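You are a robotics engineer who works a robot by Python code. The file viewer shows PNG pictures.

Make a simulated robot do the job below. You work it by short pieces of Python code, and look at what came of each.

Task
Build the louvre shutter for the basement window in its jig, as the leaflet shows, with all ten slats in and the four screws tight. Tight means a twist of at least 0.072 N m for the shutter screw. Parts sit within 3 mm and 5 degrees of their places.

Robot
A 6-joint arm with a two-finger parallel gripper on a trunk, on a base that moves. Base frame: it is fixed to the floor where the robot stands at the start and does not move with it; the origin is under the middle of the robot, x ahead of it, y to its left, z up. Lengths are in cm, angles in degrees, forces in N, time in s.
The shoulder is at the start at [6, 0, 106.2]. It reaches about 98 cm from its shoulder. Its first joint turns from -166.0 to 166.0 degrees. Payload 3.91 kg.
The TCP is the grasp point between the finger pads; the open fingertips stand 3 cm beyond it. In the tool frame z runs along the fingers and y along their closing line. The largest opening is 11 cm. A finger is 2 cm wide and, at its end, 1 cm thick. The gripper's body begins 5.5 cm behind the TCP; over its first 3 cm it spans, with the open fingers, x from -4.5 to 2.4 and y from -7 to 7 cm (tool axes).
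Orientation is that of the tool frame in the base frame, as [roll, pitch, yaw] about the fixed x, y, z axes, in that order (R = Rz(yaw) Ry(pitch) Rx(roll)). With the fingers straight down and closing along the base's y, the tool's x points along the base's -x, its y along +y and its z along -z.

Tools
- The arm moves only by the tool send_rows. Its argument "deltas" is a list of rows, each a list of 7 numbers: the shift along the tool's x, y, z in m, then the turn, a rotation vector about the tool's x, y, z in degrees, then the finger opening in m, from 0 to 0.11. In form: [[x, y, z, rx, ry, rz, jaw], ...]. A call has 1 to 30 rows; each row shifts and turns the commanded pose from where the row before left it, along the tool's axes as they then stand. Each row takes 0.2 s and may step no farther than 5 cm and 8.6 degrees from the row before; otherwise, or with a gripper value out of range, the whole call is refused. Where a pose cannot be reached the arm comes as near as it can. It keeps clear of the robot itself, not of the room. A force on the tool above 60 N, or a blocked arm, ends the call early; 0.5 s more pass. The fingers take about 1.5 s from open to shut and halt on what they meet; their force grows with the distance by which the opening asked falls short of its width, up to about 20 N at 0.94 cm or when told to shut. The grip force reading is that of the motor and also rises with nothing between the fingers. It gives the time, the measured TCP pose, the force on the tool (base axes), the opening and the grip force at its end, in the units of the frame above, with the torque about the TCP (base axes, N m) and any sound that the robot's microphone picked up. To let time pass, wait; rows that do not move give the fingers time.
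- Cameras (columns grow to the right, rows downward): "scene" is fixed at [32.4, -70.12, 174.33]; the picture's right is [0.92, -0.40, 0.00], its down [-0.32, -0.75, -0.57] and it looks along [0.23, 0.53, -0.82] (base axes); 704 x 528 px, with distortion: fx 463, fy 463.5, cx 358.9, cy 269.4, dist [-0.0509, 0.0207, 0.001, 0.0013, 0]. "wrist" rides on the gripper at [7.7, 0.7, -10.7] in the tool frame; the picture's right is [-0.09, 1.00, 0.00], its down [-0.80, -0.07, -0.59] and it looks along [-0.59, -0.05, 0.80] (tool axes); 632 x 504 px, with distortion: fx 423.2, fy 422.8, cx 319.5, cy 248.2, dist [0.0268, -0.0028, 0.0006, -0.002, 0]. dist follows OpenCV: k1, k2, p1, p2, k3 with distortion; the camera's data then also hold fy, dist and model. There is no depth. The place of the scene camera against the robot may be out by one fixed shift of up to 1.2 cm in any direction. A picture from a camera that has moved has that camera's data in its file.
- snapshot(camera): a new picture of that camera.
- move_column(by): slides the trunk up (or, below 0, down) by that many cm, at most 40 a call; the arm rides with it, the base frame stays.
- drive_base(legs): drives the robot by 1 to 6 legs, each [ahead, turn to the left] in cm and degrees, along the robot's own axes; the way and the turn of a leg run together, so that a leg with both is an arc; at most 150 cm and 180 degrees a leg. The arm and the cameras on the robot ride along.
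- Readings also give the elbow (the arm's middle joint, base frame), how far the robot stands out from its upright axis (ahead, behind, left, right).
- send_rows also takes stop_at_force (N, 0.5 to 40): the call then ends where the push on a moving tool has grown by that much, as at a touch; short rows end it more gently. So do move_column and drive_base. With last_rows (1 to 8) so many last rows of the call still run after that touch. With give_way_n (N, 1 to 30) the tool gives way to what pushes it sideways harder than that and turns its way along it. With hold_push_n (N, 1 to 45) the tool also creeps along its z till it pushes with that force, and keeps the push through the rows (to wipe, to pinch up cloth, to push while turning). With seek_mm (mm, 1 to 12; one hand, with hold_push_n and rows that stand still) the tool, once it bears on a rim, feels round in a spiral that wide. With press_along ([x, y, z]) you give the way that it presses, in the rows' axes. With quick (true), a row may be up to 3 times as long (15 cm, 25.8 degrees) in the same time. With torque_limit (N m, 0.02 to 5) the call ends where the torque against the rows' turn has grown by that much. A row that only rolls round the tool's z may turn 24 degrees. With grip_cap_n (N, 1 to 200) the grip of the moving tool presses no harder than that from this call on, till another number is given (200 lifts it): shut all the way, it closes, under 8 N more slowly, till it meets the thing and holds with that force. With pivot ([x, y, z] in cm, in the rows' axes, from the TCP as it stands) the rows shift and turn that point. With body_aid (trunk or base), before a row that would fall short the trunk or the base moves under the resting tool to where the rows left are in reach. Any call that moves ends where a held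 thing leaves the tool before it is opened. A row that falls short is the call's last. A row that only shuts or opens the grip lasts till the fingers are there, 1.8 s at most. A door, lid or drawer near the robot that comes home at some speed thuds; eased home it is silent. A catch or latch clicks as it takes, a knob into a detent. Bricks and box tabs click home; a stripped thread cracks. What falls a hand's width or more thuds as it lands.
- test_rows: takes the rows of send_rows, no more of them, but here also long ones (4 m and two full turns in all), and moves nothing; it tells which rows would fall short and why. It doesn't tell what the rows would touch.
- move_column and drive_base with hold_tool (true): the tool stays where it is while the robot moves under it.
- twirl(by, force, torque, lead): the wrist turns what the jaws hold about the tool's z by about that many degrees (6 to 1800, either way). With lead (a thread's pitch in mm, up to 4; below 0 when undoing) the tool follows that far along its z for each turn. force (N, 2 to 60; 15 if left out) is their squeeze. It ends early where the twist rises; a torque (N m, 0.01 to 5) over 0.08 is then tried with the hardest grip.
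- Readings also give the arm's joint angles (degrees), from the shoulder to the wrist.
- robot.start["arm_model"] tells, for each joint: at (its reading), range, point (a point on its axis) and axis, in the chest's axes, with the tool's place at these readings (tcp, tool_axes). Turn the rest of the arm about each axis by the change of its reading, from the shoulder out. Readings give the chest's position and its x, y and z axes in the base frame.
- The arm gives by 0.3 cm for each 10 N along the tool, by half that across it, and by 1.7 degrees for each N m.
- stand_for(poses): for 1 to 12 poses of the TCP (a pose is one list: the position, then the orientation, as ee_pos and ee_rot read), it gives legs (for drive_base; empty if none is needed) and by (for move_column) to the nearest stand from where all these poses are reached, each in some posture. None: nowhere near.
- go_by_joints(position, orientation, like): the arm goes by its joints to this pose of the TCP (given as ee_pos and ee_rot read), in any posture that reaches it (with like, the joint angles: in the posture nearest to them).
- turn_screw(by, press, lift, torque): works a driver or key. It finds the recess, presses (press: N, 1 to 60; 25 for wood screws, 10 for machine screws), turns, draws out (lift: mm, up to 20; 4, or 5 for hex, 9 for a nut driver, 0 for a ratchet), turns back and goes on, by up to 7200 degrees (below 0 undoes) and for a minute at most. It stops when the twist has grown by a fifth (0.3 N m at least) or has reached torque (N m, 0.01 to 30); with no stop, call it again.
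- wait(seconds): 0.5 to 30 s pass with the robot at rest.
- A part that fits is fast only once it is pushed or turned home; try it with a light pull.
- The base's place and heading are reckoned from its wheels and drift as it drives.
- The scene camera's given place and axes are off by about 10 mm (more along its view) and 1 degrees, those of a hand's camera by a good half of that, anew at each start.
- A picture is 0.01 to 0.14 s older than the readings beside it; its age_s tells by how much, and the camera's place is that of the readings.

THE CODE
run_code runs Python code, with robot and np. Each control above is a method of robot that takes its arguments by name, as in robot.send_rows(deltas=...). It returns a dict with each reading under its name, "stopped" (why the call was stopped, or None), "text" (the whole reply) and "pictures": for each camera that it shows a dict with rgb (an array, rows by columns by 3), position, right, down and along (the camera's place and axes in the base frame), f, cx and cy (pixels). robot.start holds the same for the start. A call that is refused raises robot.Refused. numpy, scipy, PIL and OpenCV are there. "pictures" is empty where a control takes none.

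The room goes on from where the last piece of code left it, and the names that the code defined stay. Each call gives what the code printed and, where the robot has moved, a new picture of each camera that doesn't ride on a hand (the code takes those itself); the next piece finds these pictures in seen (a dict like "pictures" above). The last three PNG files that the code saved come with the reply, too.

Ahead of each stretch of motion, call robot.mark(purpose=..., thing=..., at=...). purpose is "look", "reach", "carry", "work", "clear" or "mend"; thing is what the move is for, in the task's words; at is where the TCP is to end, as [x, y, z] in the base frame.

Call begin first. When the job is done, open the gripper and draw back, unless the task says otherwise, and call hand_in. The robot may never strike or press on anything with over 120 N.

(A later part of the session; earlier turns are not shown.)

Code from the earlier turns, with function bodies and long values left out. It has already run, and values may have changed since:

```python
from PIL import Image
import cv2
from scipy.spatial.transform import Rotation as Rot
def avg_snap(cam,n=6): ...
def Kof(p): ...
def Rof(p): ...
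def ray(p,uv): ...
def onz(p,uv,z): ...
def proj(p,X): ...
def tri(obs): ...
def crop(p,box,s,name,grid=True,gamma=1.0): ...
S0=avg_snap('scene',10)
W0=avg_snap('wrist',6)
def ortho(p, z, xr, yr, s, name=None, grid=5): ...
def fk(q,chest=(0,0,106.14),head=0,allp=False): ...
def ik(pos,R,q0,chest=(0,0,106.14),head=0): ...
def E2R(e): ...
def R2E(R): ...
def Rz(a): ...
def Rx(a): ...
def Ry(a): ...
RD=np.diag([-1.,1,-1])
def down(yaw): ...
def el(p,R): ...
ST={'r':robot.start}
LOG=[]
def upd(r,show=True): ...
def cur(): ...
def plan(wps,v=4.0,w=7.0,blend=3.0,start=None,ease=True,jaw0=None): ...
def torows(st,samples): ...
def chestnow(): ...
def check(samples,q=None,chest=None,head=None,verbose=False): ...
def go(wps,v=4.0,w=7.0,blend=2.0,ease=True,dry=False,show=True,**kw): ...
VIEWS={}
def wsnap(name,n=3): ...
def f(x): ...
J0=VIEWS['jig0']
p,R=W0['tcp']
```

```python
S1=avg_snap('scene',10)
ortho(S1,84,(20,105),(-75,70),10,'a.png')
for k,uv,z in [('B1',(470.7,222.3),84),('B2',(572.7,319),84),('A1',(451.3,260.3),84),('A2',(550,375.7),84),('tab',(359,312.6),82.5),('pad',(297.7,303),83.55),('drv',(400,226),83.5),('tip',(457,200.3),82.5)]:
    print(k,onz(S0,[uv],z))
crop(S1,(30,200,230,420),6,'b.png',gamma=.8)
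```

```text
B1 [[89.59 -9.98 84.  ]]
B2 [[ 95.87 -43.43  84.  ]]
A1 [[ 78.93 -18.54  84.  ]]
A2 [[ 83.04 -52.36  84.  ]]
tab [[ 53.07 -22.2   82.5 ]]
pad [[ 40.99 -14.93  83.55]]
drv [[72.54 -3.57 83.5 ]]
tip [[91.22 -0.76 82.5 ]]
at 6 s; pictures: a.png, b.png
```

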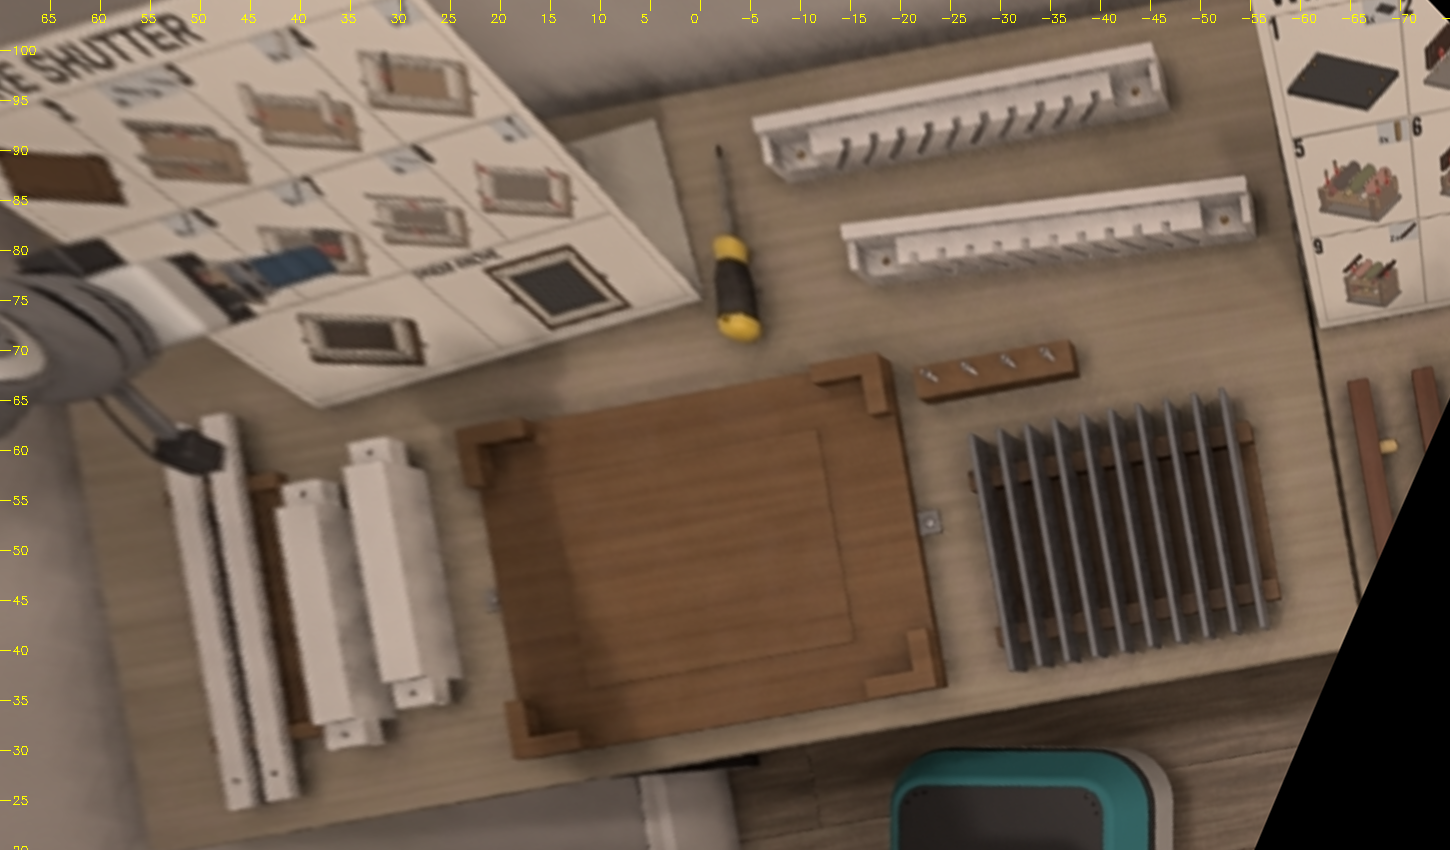

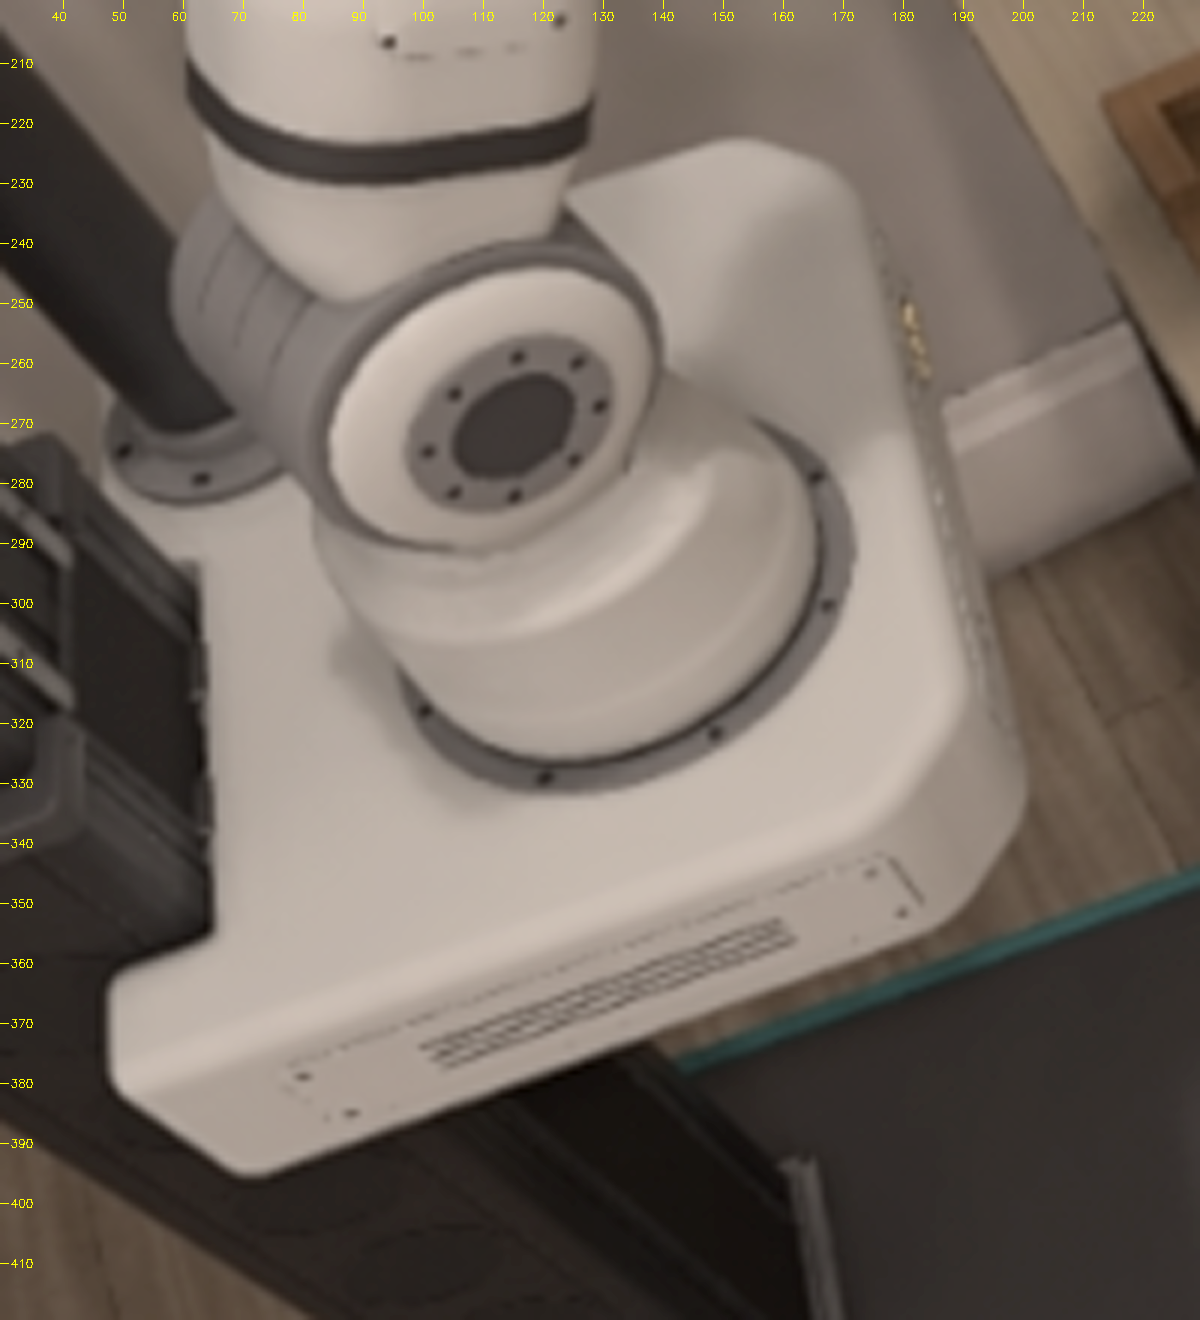

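```python
robot.mark(purpose='reach',thing='far stile',at=[90.5,-23.7,87])
go([((63,5,107),Rz(12)@Ry(-15)@RD,9),((72,-26,103),Rz(9)@RD,6.5)])
p=wsnap('st0');crop(p,(0,0,632,330),2,'a.png')
r=upd(robot.move_column(by=10))
print(r['chest position'])
p=wsnap('st1');crop(p,(0,0,632,330),2,'b.png')
```

```text
pos [71.97, -25.95, 103.09] rot [-180.0, 0.1, -171.3] F [0.5, -0.2, 0.2] T [0.01, 0.0, 0.01] gap 6.49 gf 0.1 stop None
   > joints allow a turn about the tool's z of: [200.0, -140.0]
pos [71.83, -26.03, 112.97] rot [-180.0, 0.1, -171.3] F [-0.2, -0.5, 0.0] T [0.03, -0.02, 0.01] gap 6.49 gf 0.1 stop None
[0.01, 0.04, 115.98]
at 11 s; pictures: scene, a.png, b.png
```

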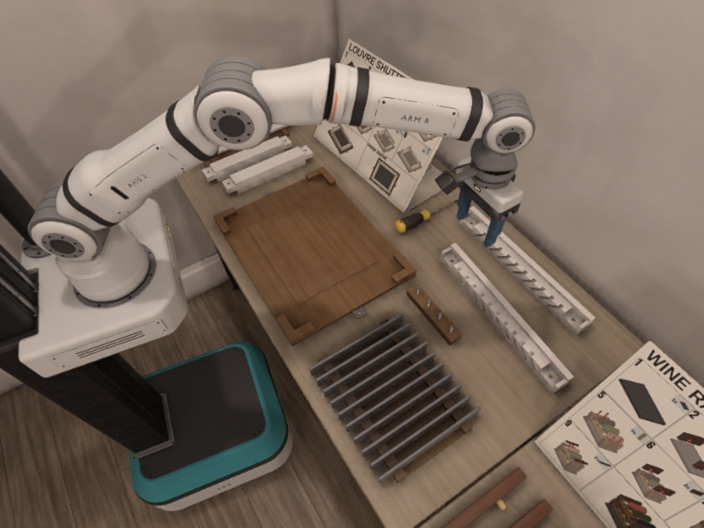

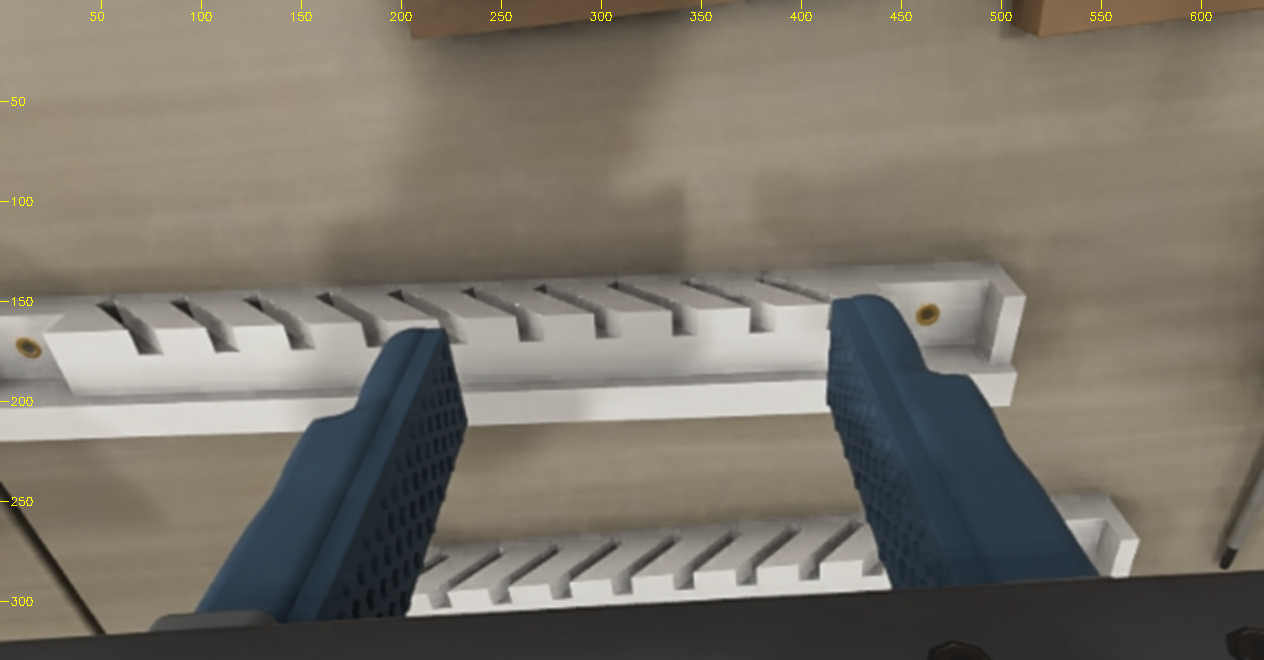

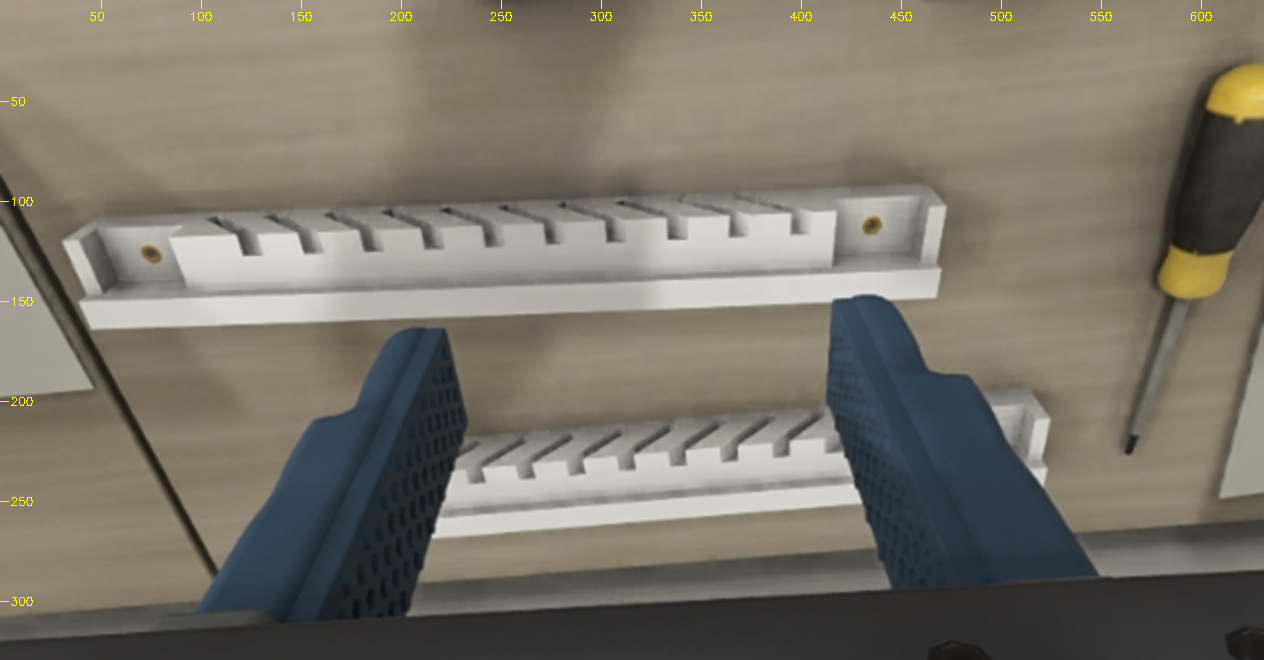

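```python
r=upd(robot.drive_base(legs=[[16,0]]))
print(r['chest position'],r['robot x, y, heading'],r['chest axes'],r['joint angles'])
p=wsnap('st2');crop(p,(0,0,632,330),2,'b.png')
S2=avg_snap('scene',6)
```

```text
pos [88.16, -26.13, 113.02] rot [179.8, -0.1, -171.2] F [-0.7, 0.6, 0.0] T [-0.01, 0.03, 0.04] gap 6.49 gf 0.0 stop None
[16.15, -0.02, 115.89] [16.36, -0.11, -0.2] [[1.0, -0.0007, -0.0004], [0.0007, 1.0, 0.0], [0.0004, 0.0, 1.0]] [21.6, 52.2, 0.0, 49.8, 0.1, 78.3, -30.4]
at 13 s; pictures: scene, b.png
```

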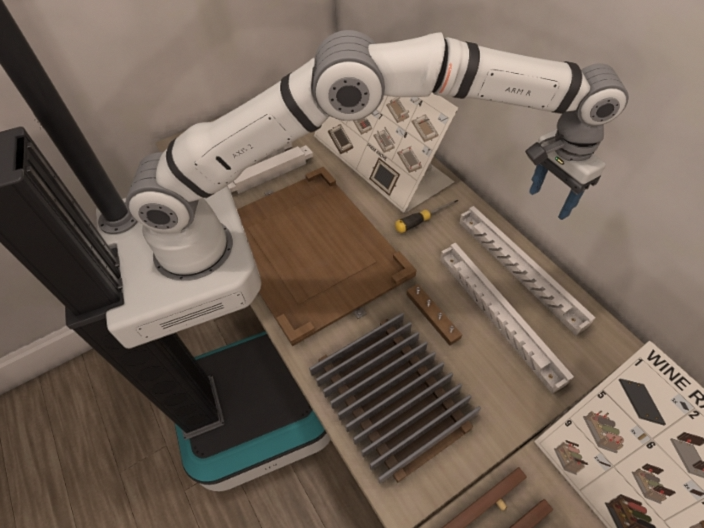

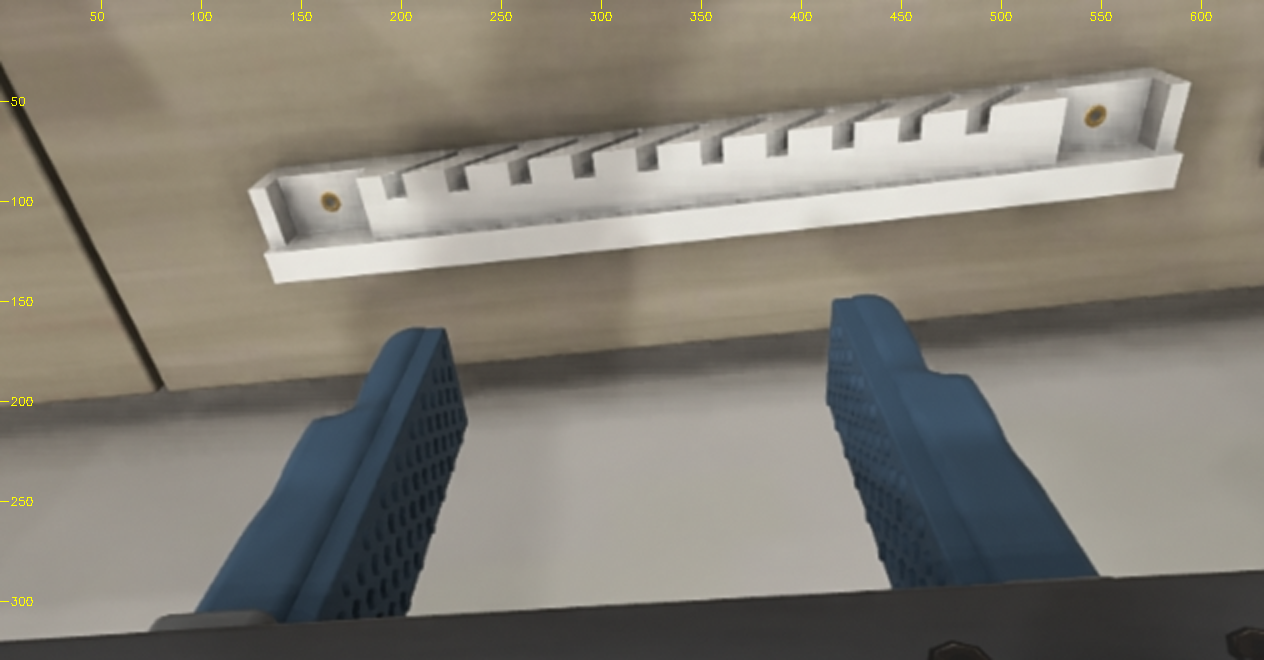

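```python
def enh(p,lo=90,hi=235):
    return np.clip((p['rgb'].astype(float)-lo)*255/(hi-lo),0,255).astype(np.uint8)
def multi(items,name,cols=2,s=8,lo=60,hi=235):
    ims=[crop(enh(p,lo,hi),b,s,'tmp.jpg') for p,b in items]
    h=max(i.shape[0] for i in ims);w=max(i.shape[1] for i in ims)
    rows=(len(ims)+cols-1)//cols
    out=np.zeros((rows*(h+4),cols*(w+4),3),np.uint8)
    for k,i in enumerate(ims): out[(k//cols)*(h+4):(k//cols)*(h+4)+i.shape[0],(k%cols)*(w+4):(k%cols)*(w+4)+i.shape[1]]=i
    Image.fromarray(out).save(name)
V=VIEWS
multi([(V['st2'],(115,65,245,150)),(V['st2'],(470,25,600,110)),(V['st1'],(25,95,155,175)),(V['st1'],(350,80,480,160))],'a.png',s=6)
multi([(V['st0'],(0,140,130,225)),(V['st0'],(390,120,520,210)),(V['st0'],(230,130,360,220)),(V['st0'],(280,245,410,310))],'b.png',s=6)
```

```text
at 13 s; pictures: a.png, b.png
```

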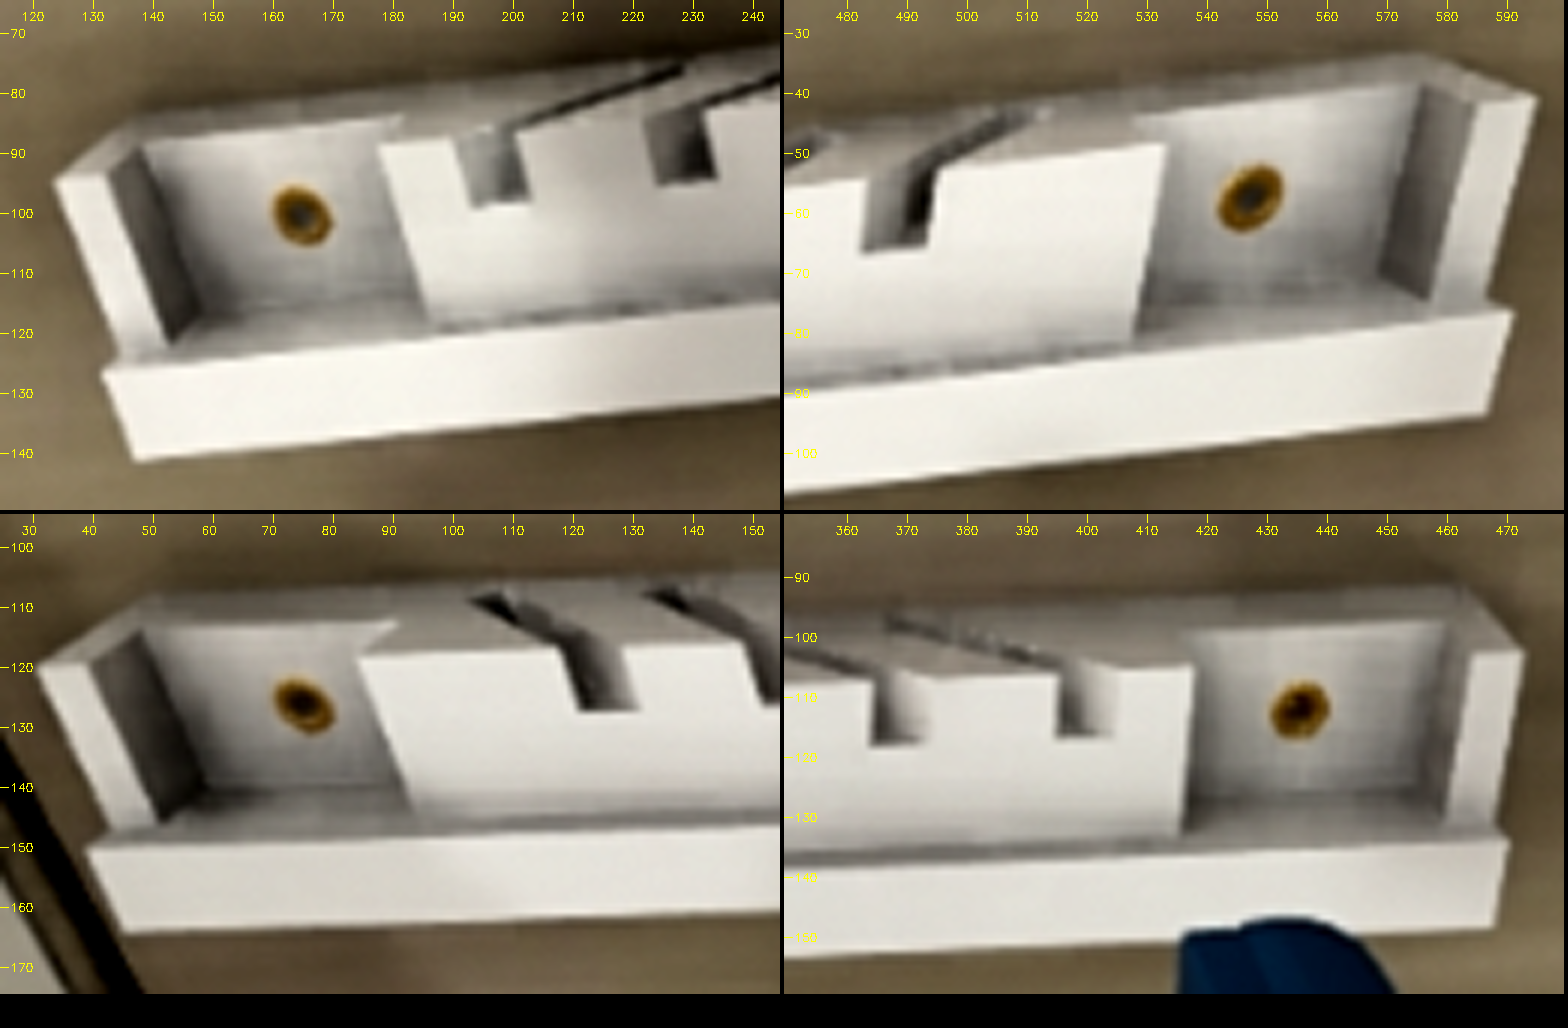

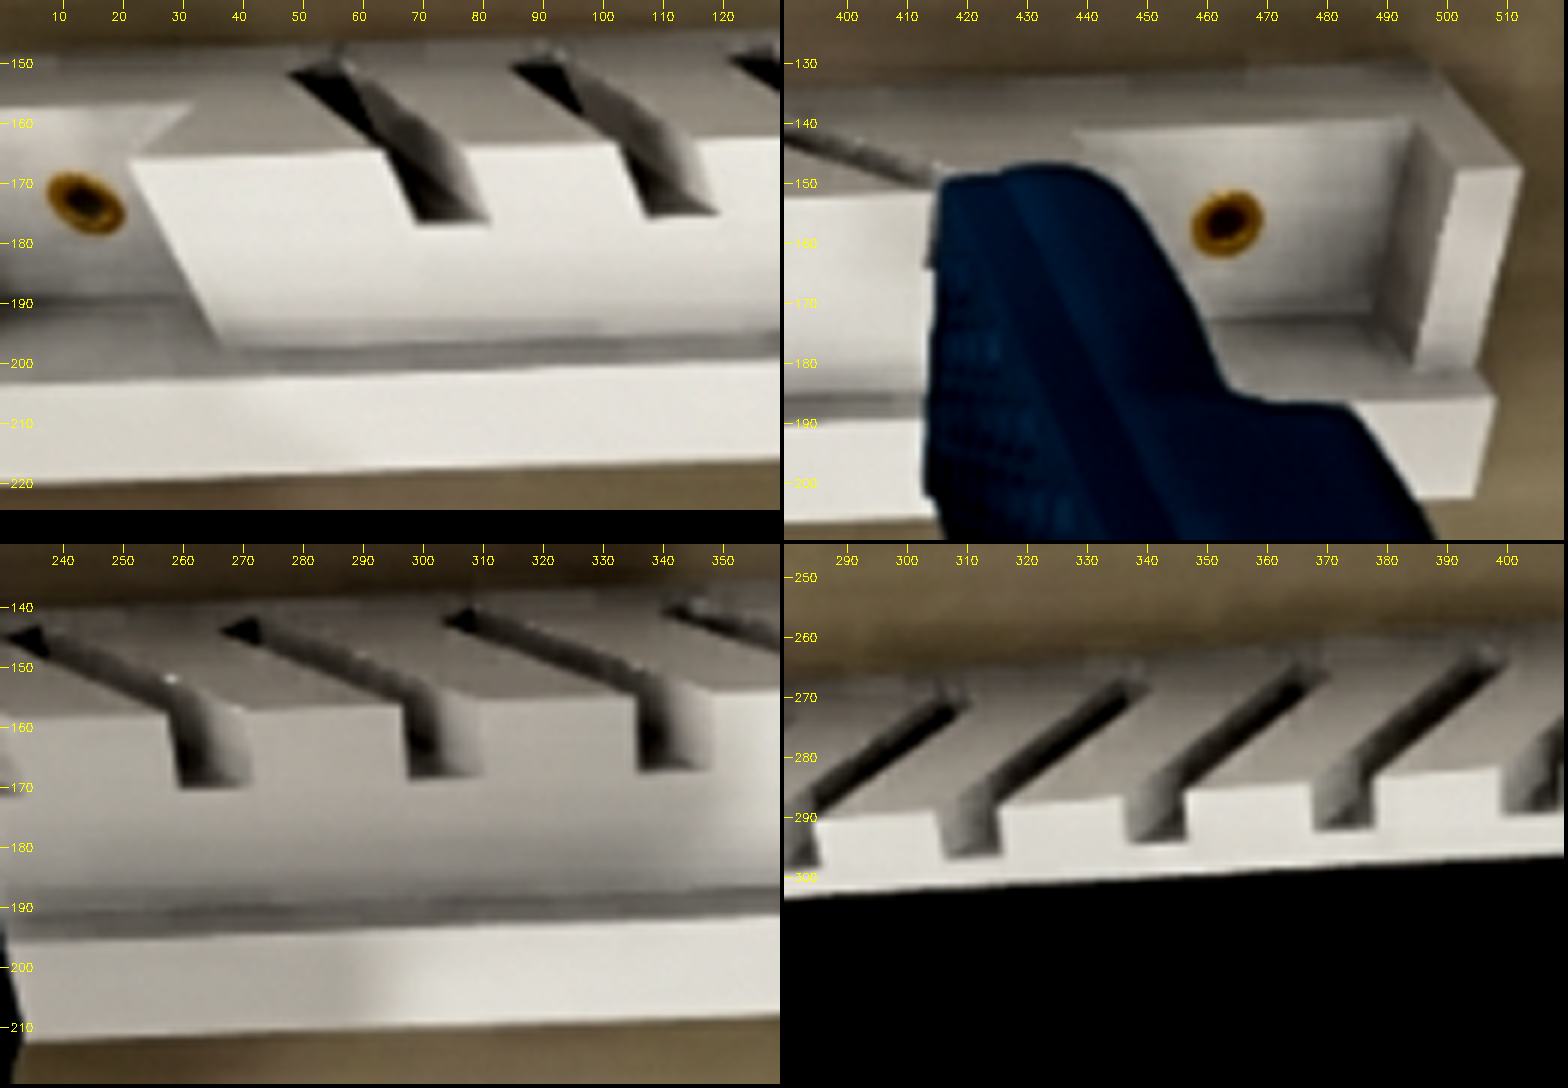

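```python
lib=r'''
PAR={};PRI={}
def par(n,v,s=None):
    PAR[n]=float(v)
    if s is not None: PRI[n]=(float(v),s)
def rv(a,b,c):
    return Rot.from_rotvec(np.radians([a,b,c])).as_matrix()
def RZ(a):
    a=np.radians(a);c,s=np.cos(a),np.sin(a);return np.array([[c,-s,0],[s,c,0],[0,0,1.]])
STC={0:np.zeros(3)}
def standT(k,P=None):
    P=P or PAR
    if k==0: return np.eye(3),np.zeros(3)
    R=RZ(P['k%d_a'%k]);c=STC[k]
    return R,c-R@c+np.array([P['k%d_x'%k],P['k%d_y'%k],P['k%d_z'%k]])
def newstand(k,c,prev=None):
    STC[k]=np.array([c[0],c[1],0.])
    for n,s in zip('xyaz',(.6,.5,.6,.05)): par('k%d_%s'%(k,n),0,s)
def camof(name,P=None):
    P=P or PAR;p=VIEWS[name]
    C=Rof(p).T;u,_,vt=np.linalg.svd(C);C=u@vt;o=np.array(p['position'],float)
    pre='sc' if p.get('scene') else 'he'
    o=o+C@np.array([P[pre+'_x'],P[pre+'_y'],P[pre+'_z']]);C=C@rv(P[pre+'_a'],P[pre+'_b'],P[pre+'_c'])
    if not p.get('scene'):
        o=o+np.array([P[name+'_x'],P[name+'_y'],P[name+'_z']]);C=rv(P[name+'_a'],P[name+'_b'],P[name+'_c'])@C
        R,t=standT(p['stand'],P);o=R@o+t;C=R@C
    return o,C
def cal(name):
    o,C=camof(name);q=dict(VIEWS[name]);q['position']=o;q['right'],q['down'],q['along']=C.T;return q
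def pj(p,o,C,X):
    c=(X-o)@C;x=c[...,0]/c[...,2];y=c[...,1]/c[...,2];k1,k2,p1,p2,k3=p['dist'];r2=x*x+y*y
    d=1+k1*r2+k2*r2*r2
    return np.stack([p['f']*(x*d+2*p1*x*y+p2*(r2+2*x*x))+p['cx'],p['fy']*(y*d+p1*(r2+2*y*y)+2*p2*x*y)+p['cy']],-1)
def regview(name,stand,objs,sp=.03,sa=.04):
    p=VIEWS[name];p['stand']=stand;p['objs']=list(objs)
    if not p.get('scene'):
        for n in 'xyz': par(name+'_'+n,0,sp)
        for n in 'abc': par(name+'_'+n,0,sa)
    g=p['rgb'].astype(np.float32)
    p['lin']=cv2.GaussianBlur(g,(0,0),.6)
    m=np.zeros(g.shape[:2],np.uint8)
    if not p.get('scene'):
        b=cv2.GaussianBlur(g,(0,0),1.);m[(b[...,2]>b[...,0]*1.25+3)]=1
        v,u=np.mgrid[:m.shape[0],:m.shape[1]];m[v>315-u*.055-1]=1
        m=cv2.dilate(m,np.ones((9,9),np.uint8))
    p['mask']=m
OBJ={};PTS=[];EDG={}
def newobj(n,kind,x,y,a,z='tz',**kw):
    OBJ[n]=dict(kind=kind,z=z,**kw);par(n+'_x',x,3);par(n+'_y',y,3);par(n+'_a',a,10)
def objT(n,P=None):
    P=P or PAR;o=OBJ[n];z=o['z']
    z=P[z] if isinstance(z,str) else z(P)
    R=RZ(P[n+'_a']);t=np.array([P[n+'_x'],P[n+'_y'],z])
    if o.get('parent'):
        Rp,tp=objT(o['parent'],P);return Rp@R,Rp@t+tp
    return R,t
def W(n,X,P=None):
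    R,t=objT(n,P);return np.array(X,float)@R.T+t
def Lc(n,X,P=None):
    R,t=objT(n,P);return (np.array(X,float)-t)@R
def loop(pts): return [(pts[i],pts[(i+1)%len(pts)]) for i in range(len(pts))]
def boxe(x0,x1,y0,y1,z0,z1,bottom=True):
    c=[(x0,y0),(x1,y0),(x1,y1),(x0,y1)]
    return loop([(*a,z1) for a in c])+[((*a,z0),(*a,z1)) for a in c]+(loop([(*a,z0) for a in c]) if bottom else [])
GEO={}
def geom(n,P=None):
    P=P or PAR;E,B=GEO[OBJ[n]['kind']](P,OBJ[n]);return W(n,np.array(E,float),P),B
def occluded(X,o,names,eps=.04):
    occ=np.zeros(len(X),bool)
    for n in names:
        R,t=objT(n);_,B=GEO[OBJ[n]['kind']](PAR,OBJ[n]);a=(X-t)@R;d=(o-t)@R-a
        for b in B:
            aa,dd=a,d
            if len(b)>6: aa=(a-b[7])@b[6];dd=d@b[6]
            dd=np.where(np.abs(dd)<1e-9,1e-9,dd)
            lo=np.array(b[0:6:2])+eps;hi=np.array(b[1:6:2])-eps
            t0=(lo-aa)/dd;t1=(hi-aa)/dd
            tn=np.minimum(t0,t1).max(1);tf=np.maximum(t0,t1).min(1)
            occ|=(tn<tf)&(tf>0)&(tn<1)
    return occ
def samples(name,n,step=3.):
    p=VIEWS[name];o,C=camof(name);E,_=geom(n);idx=[];ts=[]
    zc=(E-o)@C[:,2];uv=pj(p,o,C,E)
    for i in range(len(E)):
        if zc[i].min()<1: 
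            if zc[i].max()<1: continue
            Lp=900
        else: Lp=min(np.linalg.norm(uv[i,1]-uv[i,0]),900)
        if Lp<5: continue
        k=max(1,int((Lp-4)/step));idx+=[i]*k;ts+=list((2+(np.arange(k)+.5)/k*(Lp-4))/Lp)
    idx=np.array(idx,int);ts=np.array(ts)
    if len(idx)==0: return idx,ts,np.zeros((0,2)),np.zeros((0,2))
    X=E[idx,0]+(E[idx,1]-E[idx,0])*ts[:,None]
    u=pj(p,o,C,X);d=pj(p,o,C,X+(E[idx,1]-E[idx,0])*1e-4)-u;d/=np.linalg.norm(d,axis=1,keepdims=True)+1e-12
    c=(X-o)@C
    h,w=p['mask'].shape;ok=(u[:,0]>4)&(u[:,0]<w-5)&(u[:,1]>4)&(u[:,1]<h-5)&(c[:,2]>1)&(np.abs(c[:,:2]).max(1)<c[:,2]*1.1)
    idx,ts,u,d,X=idx[ok],ts[ok],u[ok],d[ok],X[ok]
    ok=(p['mask'][u[:,1].round().astype(int),u[:,0].round().astype(int)]==0)&~occluded(X,o,p['objs'])
    return idx[ok],ts[ok],u[ok],np.c_[-d[ok,1],d[ok,0]]
def findedges(name,n,r=2.5,thr=4.):
    p=VIEWS[name];idx,ts,u,nr=samples(name,n)
    if len(idx)==0: EDG.pop((name,n),None);return 0
    s=np.arange(-r-.5,r+.51,.25);d=np.c_[nr[:,1],-nr[:,0]];pr=0
    for k in (-1,0,1):
        q=(u[:,None]+nr[:,None]*s[None,:,None]+k*d[:,None]).astype(np.float32)
        pr=pr+cv2.remap(p['lin'],q[...,0],q[...,1],cv2.INTER_CUBIC)/3
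    g=np.linalg.norm(pr[:,4:]-pr[:,:-4],axis=2)/1.732;sm=s[2:-2]
    j=g.argmax(1);ii=np.arange(len(j));ok=(j>1)&(j<len(sm)-2)&(g[ii,j]>thr)
    j=np.clip(j,2,len(sm)-3);a,b,c=g[ii,j-2],g[ii,j],g[ii,j+2]
    off=sm[j]+.5*np.clip(.5*(a-c)/(a-2*b+c-1e-9),-1,1)
    # drop samples with another model edge close by
    from scipy.spatial import cKDTree
    T=cKDTree(u)
    for i,l in enumerate(T.query_ball_point(u,2.6)):
        if any(idx[k]!=idx[i] and abs(nr[k]@nr[i])>.9 and abs((u[k]-u[i])@nr[i])>.3 for k in l): ok[i]=False
    w=np.clip(b/15,0,1)
    cnt=np.bincount(idx[ok],minlength=idx.max()+1)[idx]
    w=w/np.sqrt(np.maximum(cnt/8,1))
    EDG[(name,n)]=(idx[ok],ts[ok],(u+nr*off[:,None])[ok],nr[ok],w[ok]);return int(ok.sum())
class Rec(dict):
    def __init__(s,d): super().__init__(d);s.used=set()
    def __getitem__(s,k): s.used.add(k);return dict.__getitem__(s,k)
def blocks(views=None,useedges=True):
    B=[]
    for (v,n),e in EDG.items():
        if (views and v not in views) or not useedges or len(e[0])==0: continue
        def f(P,v=v,n=n,e=e):
            o,C=camof(v,P);E,_=geom(n,P);idx,ts,u,nr,w=e
            X=E[idx,0]+(E[idx,1]-E[idx,0])*ts[:,None]
            return ((pj(VIEWS[v],o,C,X)-u)*nr).sum(1)*w/(.5 if VIEWS[v].get('scene') else .35)
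        B.append((('E',v,n),f))
    G={}
    for t in PTS:
        if not views or t[0] in views: G.setdefault((t[0],t[1]),[]).append(t)
    for (v,n),l in G.items():
        def f(P,v=v,n=n,l=l):
            o,C=camof(v,P);X=np.array([eval(t[2],{},P) for t in l],float)
            if n: X=W(n,X,P)
            return ((pj(VIEWS[v],o,C,X)-np.array([t[3] for t in l]))/np.array([t[4] for t in l])[:,None]).ravel()
        B.append((('P',v,n),f))
    for k,f in EXTRA.items():
        if not views: B.append((('X',k,''),f))
    return B
EXTRA={};SIG={}
def solve(free=None,views=None,it=5,useedges=True,verbose=False):
    B=blocks(views,useedges);deps=[]
    for k,f in B:
        r=Rec(PAR);f(r);deps.append(r.used)
    names=sorted(set().union(*deps))
    if free is not None: names=[n for n in names if any(n==x or n.startswith(x+'_') for x in free)]
    ix={n:i for i,n in enumerate(names)};N=len(names)
    for _ in range(it):
        H=np.eye(N)*1e-6;g=np.zeros(N);rep=[]
        for (k,f),dp in zip(B,deps):
            dn=[n for n in dp if n in ix]
            if not dn: continue
            r=f(PAR);J=np.zeros((len(r),len(dn)))
            for c,n in enumerate(dn):
                v=PAR[n];PAR[n]=v+1e-4;J[:,c]=(f(PAR)-r)/1e-4;PAR[n]=v
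            w=1/(1+(r/1.5)**2) if k[0]=='E' else 1/np.maximum(1,np.abs(r)/2)
            ii=[ix[n] for n in dn];H[np.ix_(ii,ii)]+=J.T@(J*w[:,None]);g[ii]+=J.T@(w*r);rep.append((k,len(r),float(np.sqrt(np.mean(r**2)))))
        for n in names:
            if n in PRI: m,s=PRI[n];H[ix[n],ix[n]]+=1/s**2;g[ix[n]]+=(PAR[n]-m)/s**2
        dx=-np.linalg.solve(H,g)
        for n in names: PAR[n]+=dx[ix[n]]
    S=np.sqrt(np.diag(np.linalg.inv(H)))
    for n in names: SIG[n]=S[ix[n]]
    if verbose: print('; '.join('%s %s %s n%d %.2f'%(*k,a,b) for k,a,b in rep))
def show(*pre):
    for x in pre: print(' '.join('%s=%.3f(%.2f)'%(n,v,SIG.get(n,0)) for n,v in PAR.items() if n==x or n.startswith(x+'_')))
def overlay(name,box,s,fn=None,objs=None,lo=0,hi=255,found=True):
    p=VIEWS[name];im=crop(enh(p,lo,hi),box,s,'tmp.jpg')
    for n in objs or p['objs']:
        idx,ts,u,nr=samples(name,n,step=max(1.5,6/s))
        for a in u: cv2.circle(im,(int((a[0]-box[0]+.5)*s),int((a[1]-box[1]+.5)*s)),0 if s<5 else 1,(255,0,0),-1)
    if fn: Image.fromarray(im).save(fn)
    return im
def refit(views,objs=None,r=2.5,n=2,free=None,allviews=True,verbose=False):
    for i in range(n):
        for v in views:
            for o in (objs or VIEWS[v]['objs']):
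                if o in VIEWS[v]['objs'] and not OBJ[o].get('nofit'): findedges(v,o,r)
        solve(free,None if allviews else views,it=3,verbose=verbose and i==n-1)
'''
exec(lib)
for n in 'xyz': par('he_'+n,0,.5);par('sc_'+n,0,1.5)
for n in 'abc': par('he_'+n,0,.6);par('sc_'+n,0,1.2)
par('tz',82,2)
for n,v in dict(s_L=19.5,s_W=3.8,s_R=2.6,s_H1=3.2,s_H2=4.,s_E=.8,s_P=15,s_F=1.5,s_Ix=1.3,s_Iy=16.8).items(): par(n,v,2)
def g_stile(P,o):
    L,Wd,R,H1,H2,E_,Pp,F=[P[k] for k in ('s_L','s_W','s_R','s_H1','s_H2','s_E','s_P','s_F')]
    E=loop([(R,-L,H2),(Wd,-L,H2),(Wd,L,H2),(R,L,H2)])
    B=[(R,Wd,-L,L,0,H2),(0,Wd,-L,L,0,F),(0,Wd,-Pp,Pp,0,H1)]
    E+=[((0,-Pp,H1),(0,Pp,H1))]
    for s in (-1,1):
        E+=[((0,s*L,H1),(R,s*L,H1)),((0,s*L,H1),(0,s*(L-E_),H1)),((0,s*(L-E_),H1),(R,s*(L-E_),H1)),((0,s*Pp,H1),(R,s*Pp,H1)),
            ((0,s*L,0),(0,s*L,H1)),((Wd,s*L,0),(Wd,s*L,H2)),((R,s*L,H1),(R,s*L,H2)),((0,s*Pp,F),(0,s*(L-E_),F)),((0,s*(L-E_),F),(0,s*(L-E_),H1)),((0,s*Pp,F),(0,s*Pp,H1))]
        B+=[(0,Wd,min(s*L,s*(L-E_)),max(s*L,s*(L-E_)),0,H1)]
    if 'q_y0' in P:
        m=o['m'];tn=np.tan(np.radians(P['q_t']))
        for k in range(10):
            y=m*(P['q_y0']-k*P['q_p']);w=P['q_w']/2;d=P['q_d']
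            E+=[((0,y-w,H1),(d,y-w,H1)),((0,y+w,H1),(d,y+w,H1)),((d,y-w,H1),(d,y+w,H1))]
            for e in (-w,w): E+=[((0,y+e,H1),(0,y+e+m*2.0*tn,H1-2.0))]
    return E,B
GEO['stile']=g_stile
def g_jig(P,o):
    X,Y,T,Lx,Ly,H0,H1,px,py,ph=[P['j_'+k] for k in ('X','Y','T','Lx','Ly','H0','H1','px','py','ph')]
    E=[];B=[(-X-T,X+T,-Y-T,Y+T,0,H0)]
    for s in (-1,1):
        E+=[((s*(X+T),-Y+Ly,H0),(s*(X+T),Y-Ly,H0)),((-X+Lx,s*(Y+T),H0),(X-Lx,s*(Y+T),H0))]
        for t in (-1,1):
            c=[(s*a,t*b) for a,b in [(X,Y),(X-Lx,Y),(X-Lx,Y+T),(X+T,Y+T),(X+T,Y-Ly),(X,Y-Ly)]]
            E+=loop([(*a,H1) for a in c])+[((*a,H0),(*a,H1)) for a in c]
            E+=[((*c[0],H0),(*c[1],H0)),((*c[0],H0),(*c[5],H0)),((*c[1],H0),(*c[2],H0)),((*c[4],H0),(*c[5],H0))]
            for a,b in ((c[1],c[3]),(c[5],c[3])): B.append((min(a[0],b[0]),max(a[0],b[0]),min(a[1],b[1]),max(a[1],b[1]),0,H1))
    return E,B
GEO['jig']=g_jig
for n,v in dict(X=15.2,Y=19.6,T=1.5,Lx=4.5,Ly=5.5,H0=1.2,H1=2.7,px=11,py=14.5,ph=1.5).items(): par('j_'+n,v,2)
newobj('J','jig',47,2.5,9);newobj('A0','stile',77,-32,7,m=-1);newobj('B0','stile',89,-23.5,10.6,m=1)
newstand(1,(16.15,0))
S0['scene']=True;S1['scene']=True;VIEWS['S1']=S1
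regview('S1',0,['J','A0','B0']);regview('w0',0,['J']);regview('jig0',0,['J']);regview('st0',0,['A0','B0','J']);regview('st1',0,['A0','B0']);regview('st2',1,['B0'])
def pts(v,n,d,s=.7):
    for e,uv in d.items(): PTS.append((v,n,e,uv,s))
pts('st2','B0',{'(0,-s_L,s_H1)':(123.3,94.2),'(0,s_E-s_L,s_H1)':(132.2,93.3),'(0,-s_P,s_H1)':(177.5,88.3),'(s_R,-s_L,s_H2)':(131.3,126),'(s_W,-s_L,s_H2)':(137,141.5),
 '(0,s_L,s_H1)':(595,40.5),'(0,s_L-s_E,s_H1)':(585,41.5),'(0,s_P,s_H1)':(533.3,48.3),'(s_R,s_L,s_H2)':(591.2,76.2),'(s_W,s_L,s_H2)':(586.5,93.3)})
pts('st2','B0',{'(s_Ix,-s_Iy,s_F)':(164.8,100.5),'(s_Ix,s_Iy,s_F)':(547,57.5)},.3);pts('st2','B0',{'(0,-s_L,0)':(136.5,84),'(0,s_L,0)':(576.5,33)},1.5)
pts('st1','A0',{'(0,-s_L,s_H1)':(30.7,119.2),'(0,s_E-s_L,s_H1)':(39.5,118.8),'(0,-s_P,s_H1)':(84.2,117.8),'(s_R,-s_L,s_H2)':(38.7,150),'(s_W,-s_L,s_H2)':(45.2,164.3),'(0,-s_P,s_F)':(91,112.2),
 '(0,s_L,s_H1)':(473,102),'(0,s_L-s_E,s_H1)':(464,102.3),'(0,s_P,s_H1)':(417.8,104.3),'(s_R,s_L,s_H2)':(470.3,133.2),'(s_W,s_L,s_H2)':(467.8,148.2)})
pts('st1','A0',{'(s_Ix,-s_Iy,s_F)':(75.2,126.5),'(s_Ix,s_Iy,s_F)':(435.5,112.2)},.3);pts('st1','A0',{'(0,-s_L,0)':(48,108.5),'(0,s_L,0)':(462,91)},1.5)
pts('st0','A0',{'(0,-s_P,s_H1)':(20.8,166.2),'(0,-s_P,s_F)':(32,156.5),'(0,s_L,s_H1)':(512.5,147),'(0,s_L-s_E,s_H1)':(501.5,147.5),'(s_R,s_L,s_H2)':(508.2,185.3),'(s_W,s_L,s_H2)':(504.3,202.3),'(0,s_L-s_E,s_F)':(494.5,139),'(0,s_L,0)':(497,129.5)})
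pts('st0','A0',{'(s_Ix,-s_Iy,s_F)':(13.8,173.5),'(s_Ix,s_Iy,s_F)':(463.3,156.7)},.3)
pts('st0','B0',{'(0,s_L,s_H1)':(569,269)},1.5);pts('st1','B0',{'(0,s_L,s_H1)':(524.5,208.5)},1.5)
pts('S1','B0',{'(s_Ix,s_Iy,s_F)':(470.7,222.3),'(s_Ix,-s_Iy,s_F)':(572.7,319)},.4);pts('S1','A0',{'(s_Ix,s_Iy,s_F)':(451.3,260.3),'(s_Ix,-s_Iy,s_F)':(550,375.7)},.4)
pts('w0','J',{'(-j_X,-j_Y,j_H1)':(543.7,120),'(-j_X-j_T,-j_Y-j_T,j_H1)':(521.7,104.7),'(-j_X-j_T,-j_Y-j_T,0)':(512.7,97),'(-j_X+j_Lx,-j_Y,j_H1)':(541.3,159),'(-j_X,-j_Y+j_Ly,j_H1)':(602.3,105),'(-j_X-j_T,-j_Y+j_Ly,j_H1)':(605.3,84),'(-j_px,-j_py,j_ph)':(602.3,139.5)})
pts('jig0','J',{'(-j_X+j_Lx,-j_Y,j_H1)':(84.7,32.7),'(-j_X+j_Lx,-j_Y,j_H0)':(91.5,30),'(-j_X+j_Lx,-j_Y-j_T,j_H1)':(62.5,35.3),'(-j_px,-j_py,j_ph)':(162,24.3),'(j_px,-j_py,j_ph)':(224,235.5),'(j_px,j_py,j_ph)':(470.5,215.3),
 '(j_X,-j_Y,j_H1)':(180.5,272.5),'(j_X+j_T,-j_Y-j_T,j_H1)':(170.2,285.8),'(j_X,-j_Y+j_Ly,j_H1)':(221.8,269.5),'(j_X+j_T,-j_Y+j_Ly,j_H1)':(225.5,282),'(j_X-j_Lx,-j_Y,j_H1)':(170,245.7),'(j_X,j_Y-j_Ly,j_H1)':(478.5,250),'(j_X+j_T,j_Y-j_Ly,j_H1)':(477.3,263.2),'(j_X,j_Y-j_Ly,j_H0)':(475.5,243.5)})
pts('S1','J',{'(-j_X,-j_Y,j_H1)':(294,329.5),'(-j_X-j_T,-j_Y-j_T,j_H1)':(291,341.3),'(-j_px,-j_py,j_ph)':(297.7,303),'(j_px,-j_py,j_ph)':(376,261),'(j_X,-j_Y,j_H1)':(404.3,267.5),'(j_X,j_Y,j_H1)':(320.5,172.3),'(-j_X,j_Y,j_H1)':(222.5,217)},1.)
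solve(it=8,verbose=True);show('he','sc','k1','tz','s','j','J','A0','B0')
```

```text
P st2 B0 n28 0.35; P st1 A0 n30 0.44; P st0 A0 n20 0.45; P st0 B0 n2 0.19; P st1 B0 n2 0.26; P S1 B0 n4 0.30; P S1 A0 n4 0.49; P w0 J n14 0.38; P jig0 J n28 0.44; P S1 J n14 0.35
he_x=-0.089(0.43) he_y=-0.054(0.45) he_z=0.018(0.45) he_a=0.168(0.19) he_b=0.091(0.16) he_c=-0.619(0.11)
sc_x=-0.819(0.80) sc_y=-1.089(0.72) sc_z=0.409(0.51) sc_a=0.433(0.31) sc_b=-1.508(0.38) sc_c=0.226(0.16)
k1_x=-0.346(0.13) k1_y=-0.015(0.28) k1_a=0.042(0.21) k1_z=0.022(0.04)
tz=82.344(0.48)
s_L=19.871(0.07) s_W=3.992(0.04) s_R=2.574(0.03) s_H1=3.277(0.09) s_H2=4.078(0.09) s_E=0.771(0.03) s_P=15.056(0.06) s_F=1.786(0.10) s_Ix=1.282(0.02) s_Iy=17.059(0.06)
j_X=14.957(0.05) j_Y=19.999(0.06) j_T=1.941(0.04) j_Lx=4.012(0.05) j_Ly=5.044(0.04) j_H0=1.017(0.16) j_H1=2.216(0.13) j_px=10.855(0.04) j_py=13.911(0.05) j_ph=1.135(0.14)
J_x=46.499(0.46) J_y=4.219(0.46) J_a=10.442(0.15)
A0_x=77.217(0.45) A0_y=-32.206(0.45) A0_a=6.935(0.14)
B0_x=88.771(0.47) B0_y=-23.480(0.47) B0_a=10.470(0.24)
at 13 s; pictures: none, as the robot has not moved
```

```python
STAND={'k':1}
def toR(X,R=None):
    Rk,t=standT(STAND['k']);X=(np.array(X,float)-t)@Rk
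    return X if R is None else (X,Rk.T@R)
def toW(X,R=None):
    Rk,t=standT(STAND['k']);X=np.array(X,float)@Rk.T+t
    return X if R is None else (X,Rk@R)
def at(n,X,Rl):
    R,t=objT(n);return toR(W(n,X),R@Rl)
refit(['w0','jig0','st0','st1','st2'],verbose=True);show('he','k1','tz','s','j','J','A0','B0')
p,R=at('B0',(2,0,21),down(-90))
print(p,R2E(R))
go([(p,R,6.5)])
wsnap('b1');regview('b1',1,['A0','B0']);overlay('b1',(0,0,632,330),2,'a.png')
```

```text
E w0 J n91 0.28; E jig0 J n322 0.33; E st0 A0 n409 0.21; E st0 B0 n74 0.39; E st0 J n34 0.41; E st1 A0 n461 0.24; E st1 B0 n212 0.33; E st2 B0 n494 0.32; P st2 B0 n28 0.40; P st1 A0 n30 0.52; P st0 A0 n20 0.47; P st0 B0 n2 0.20; P st1 B0 n2 0.10; P S1 B0 n4 0.36; P S1 A0 n4 0.61; P w0 J n14 0.42; P jig0 J n28 0.44; P S1 J n14 0.38
he_x=-0.099(0.39) he_y=-0.304(0.41) he_z=-0.140(0.44) he_a=-0.032(0.07) he_b=-0.010(0.07) he_c=-0.610(0.09)
k1_x=-0.448(0.07) k1_y=-0.128(0.11) k1_a=0.093(0.07) k1_z=0.037(0.03)
tz=82.492(0.48)
s_L=19.792(0.06) s_W=3.972(0.01) s_R=2.574(0.01) s_H1=3.323(0.08) s_H2=4.117(0.08) s_E=0.758(0.01) s_P=15.003(0.04) s_F=1.737(0.08) s_Ix=1.296(0.01) s_Iy=17.026(0.05)
j_X=14.980(0.03) j_Y=19.973(0.04) j_T=1.926(0.01) j_Lx=4.025(0.02) j_Ly=5.030(0.02) j_H0=0.851(0.11) j_H1=2.206(0.11) j_px=10.858(0.04) j_py=13.886(0.04) j_ph=1.078(0.12)
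J_x=46.359(0.39) J_y=4.075(0.39) J_a=10.401(0.11)
A0_x=76.994(0.39) A0_y=-32.278(0.41) A0_a=6.878(0.11)
B0_x=88.501(0.41) B0_y=-23.619(0.41) B0_a=10.465(0.12)
[ 90.88 -23.25 103.46] [180.     0.   100.37]
pos [90.78, -23.14, 103.43] rot [-179.9, -0.2, 100.2] F [0.2, 0.7, -0.1] T [0.01, -0.01, -0.03] gap 6.49 gf 0.1 stop None
   > joints allow a turn about the tool's z of: [110.0, -230.0]
at 17 s; pictures: scene, a.png
```

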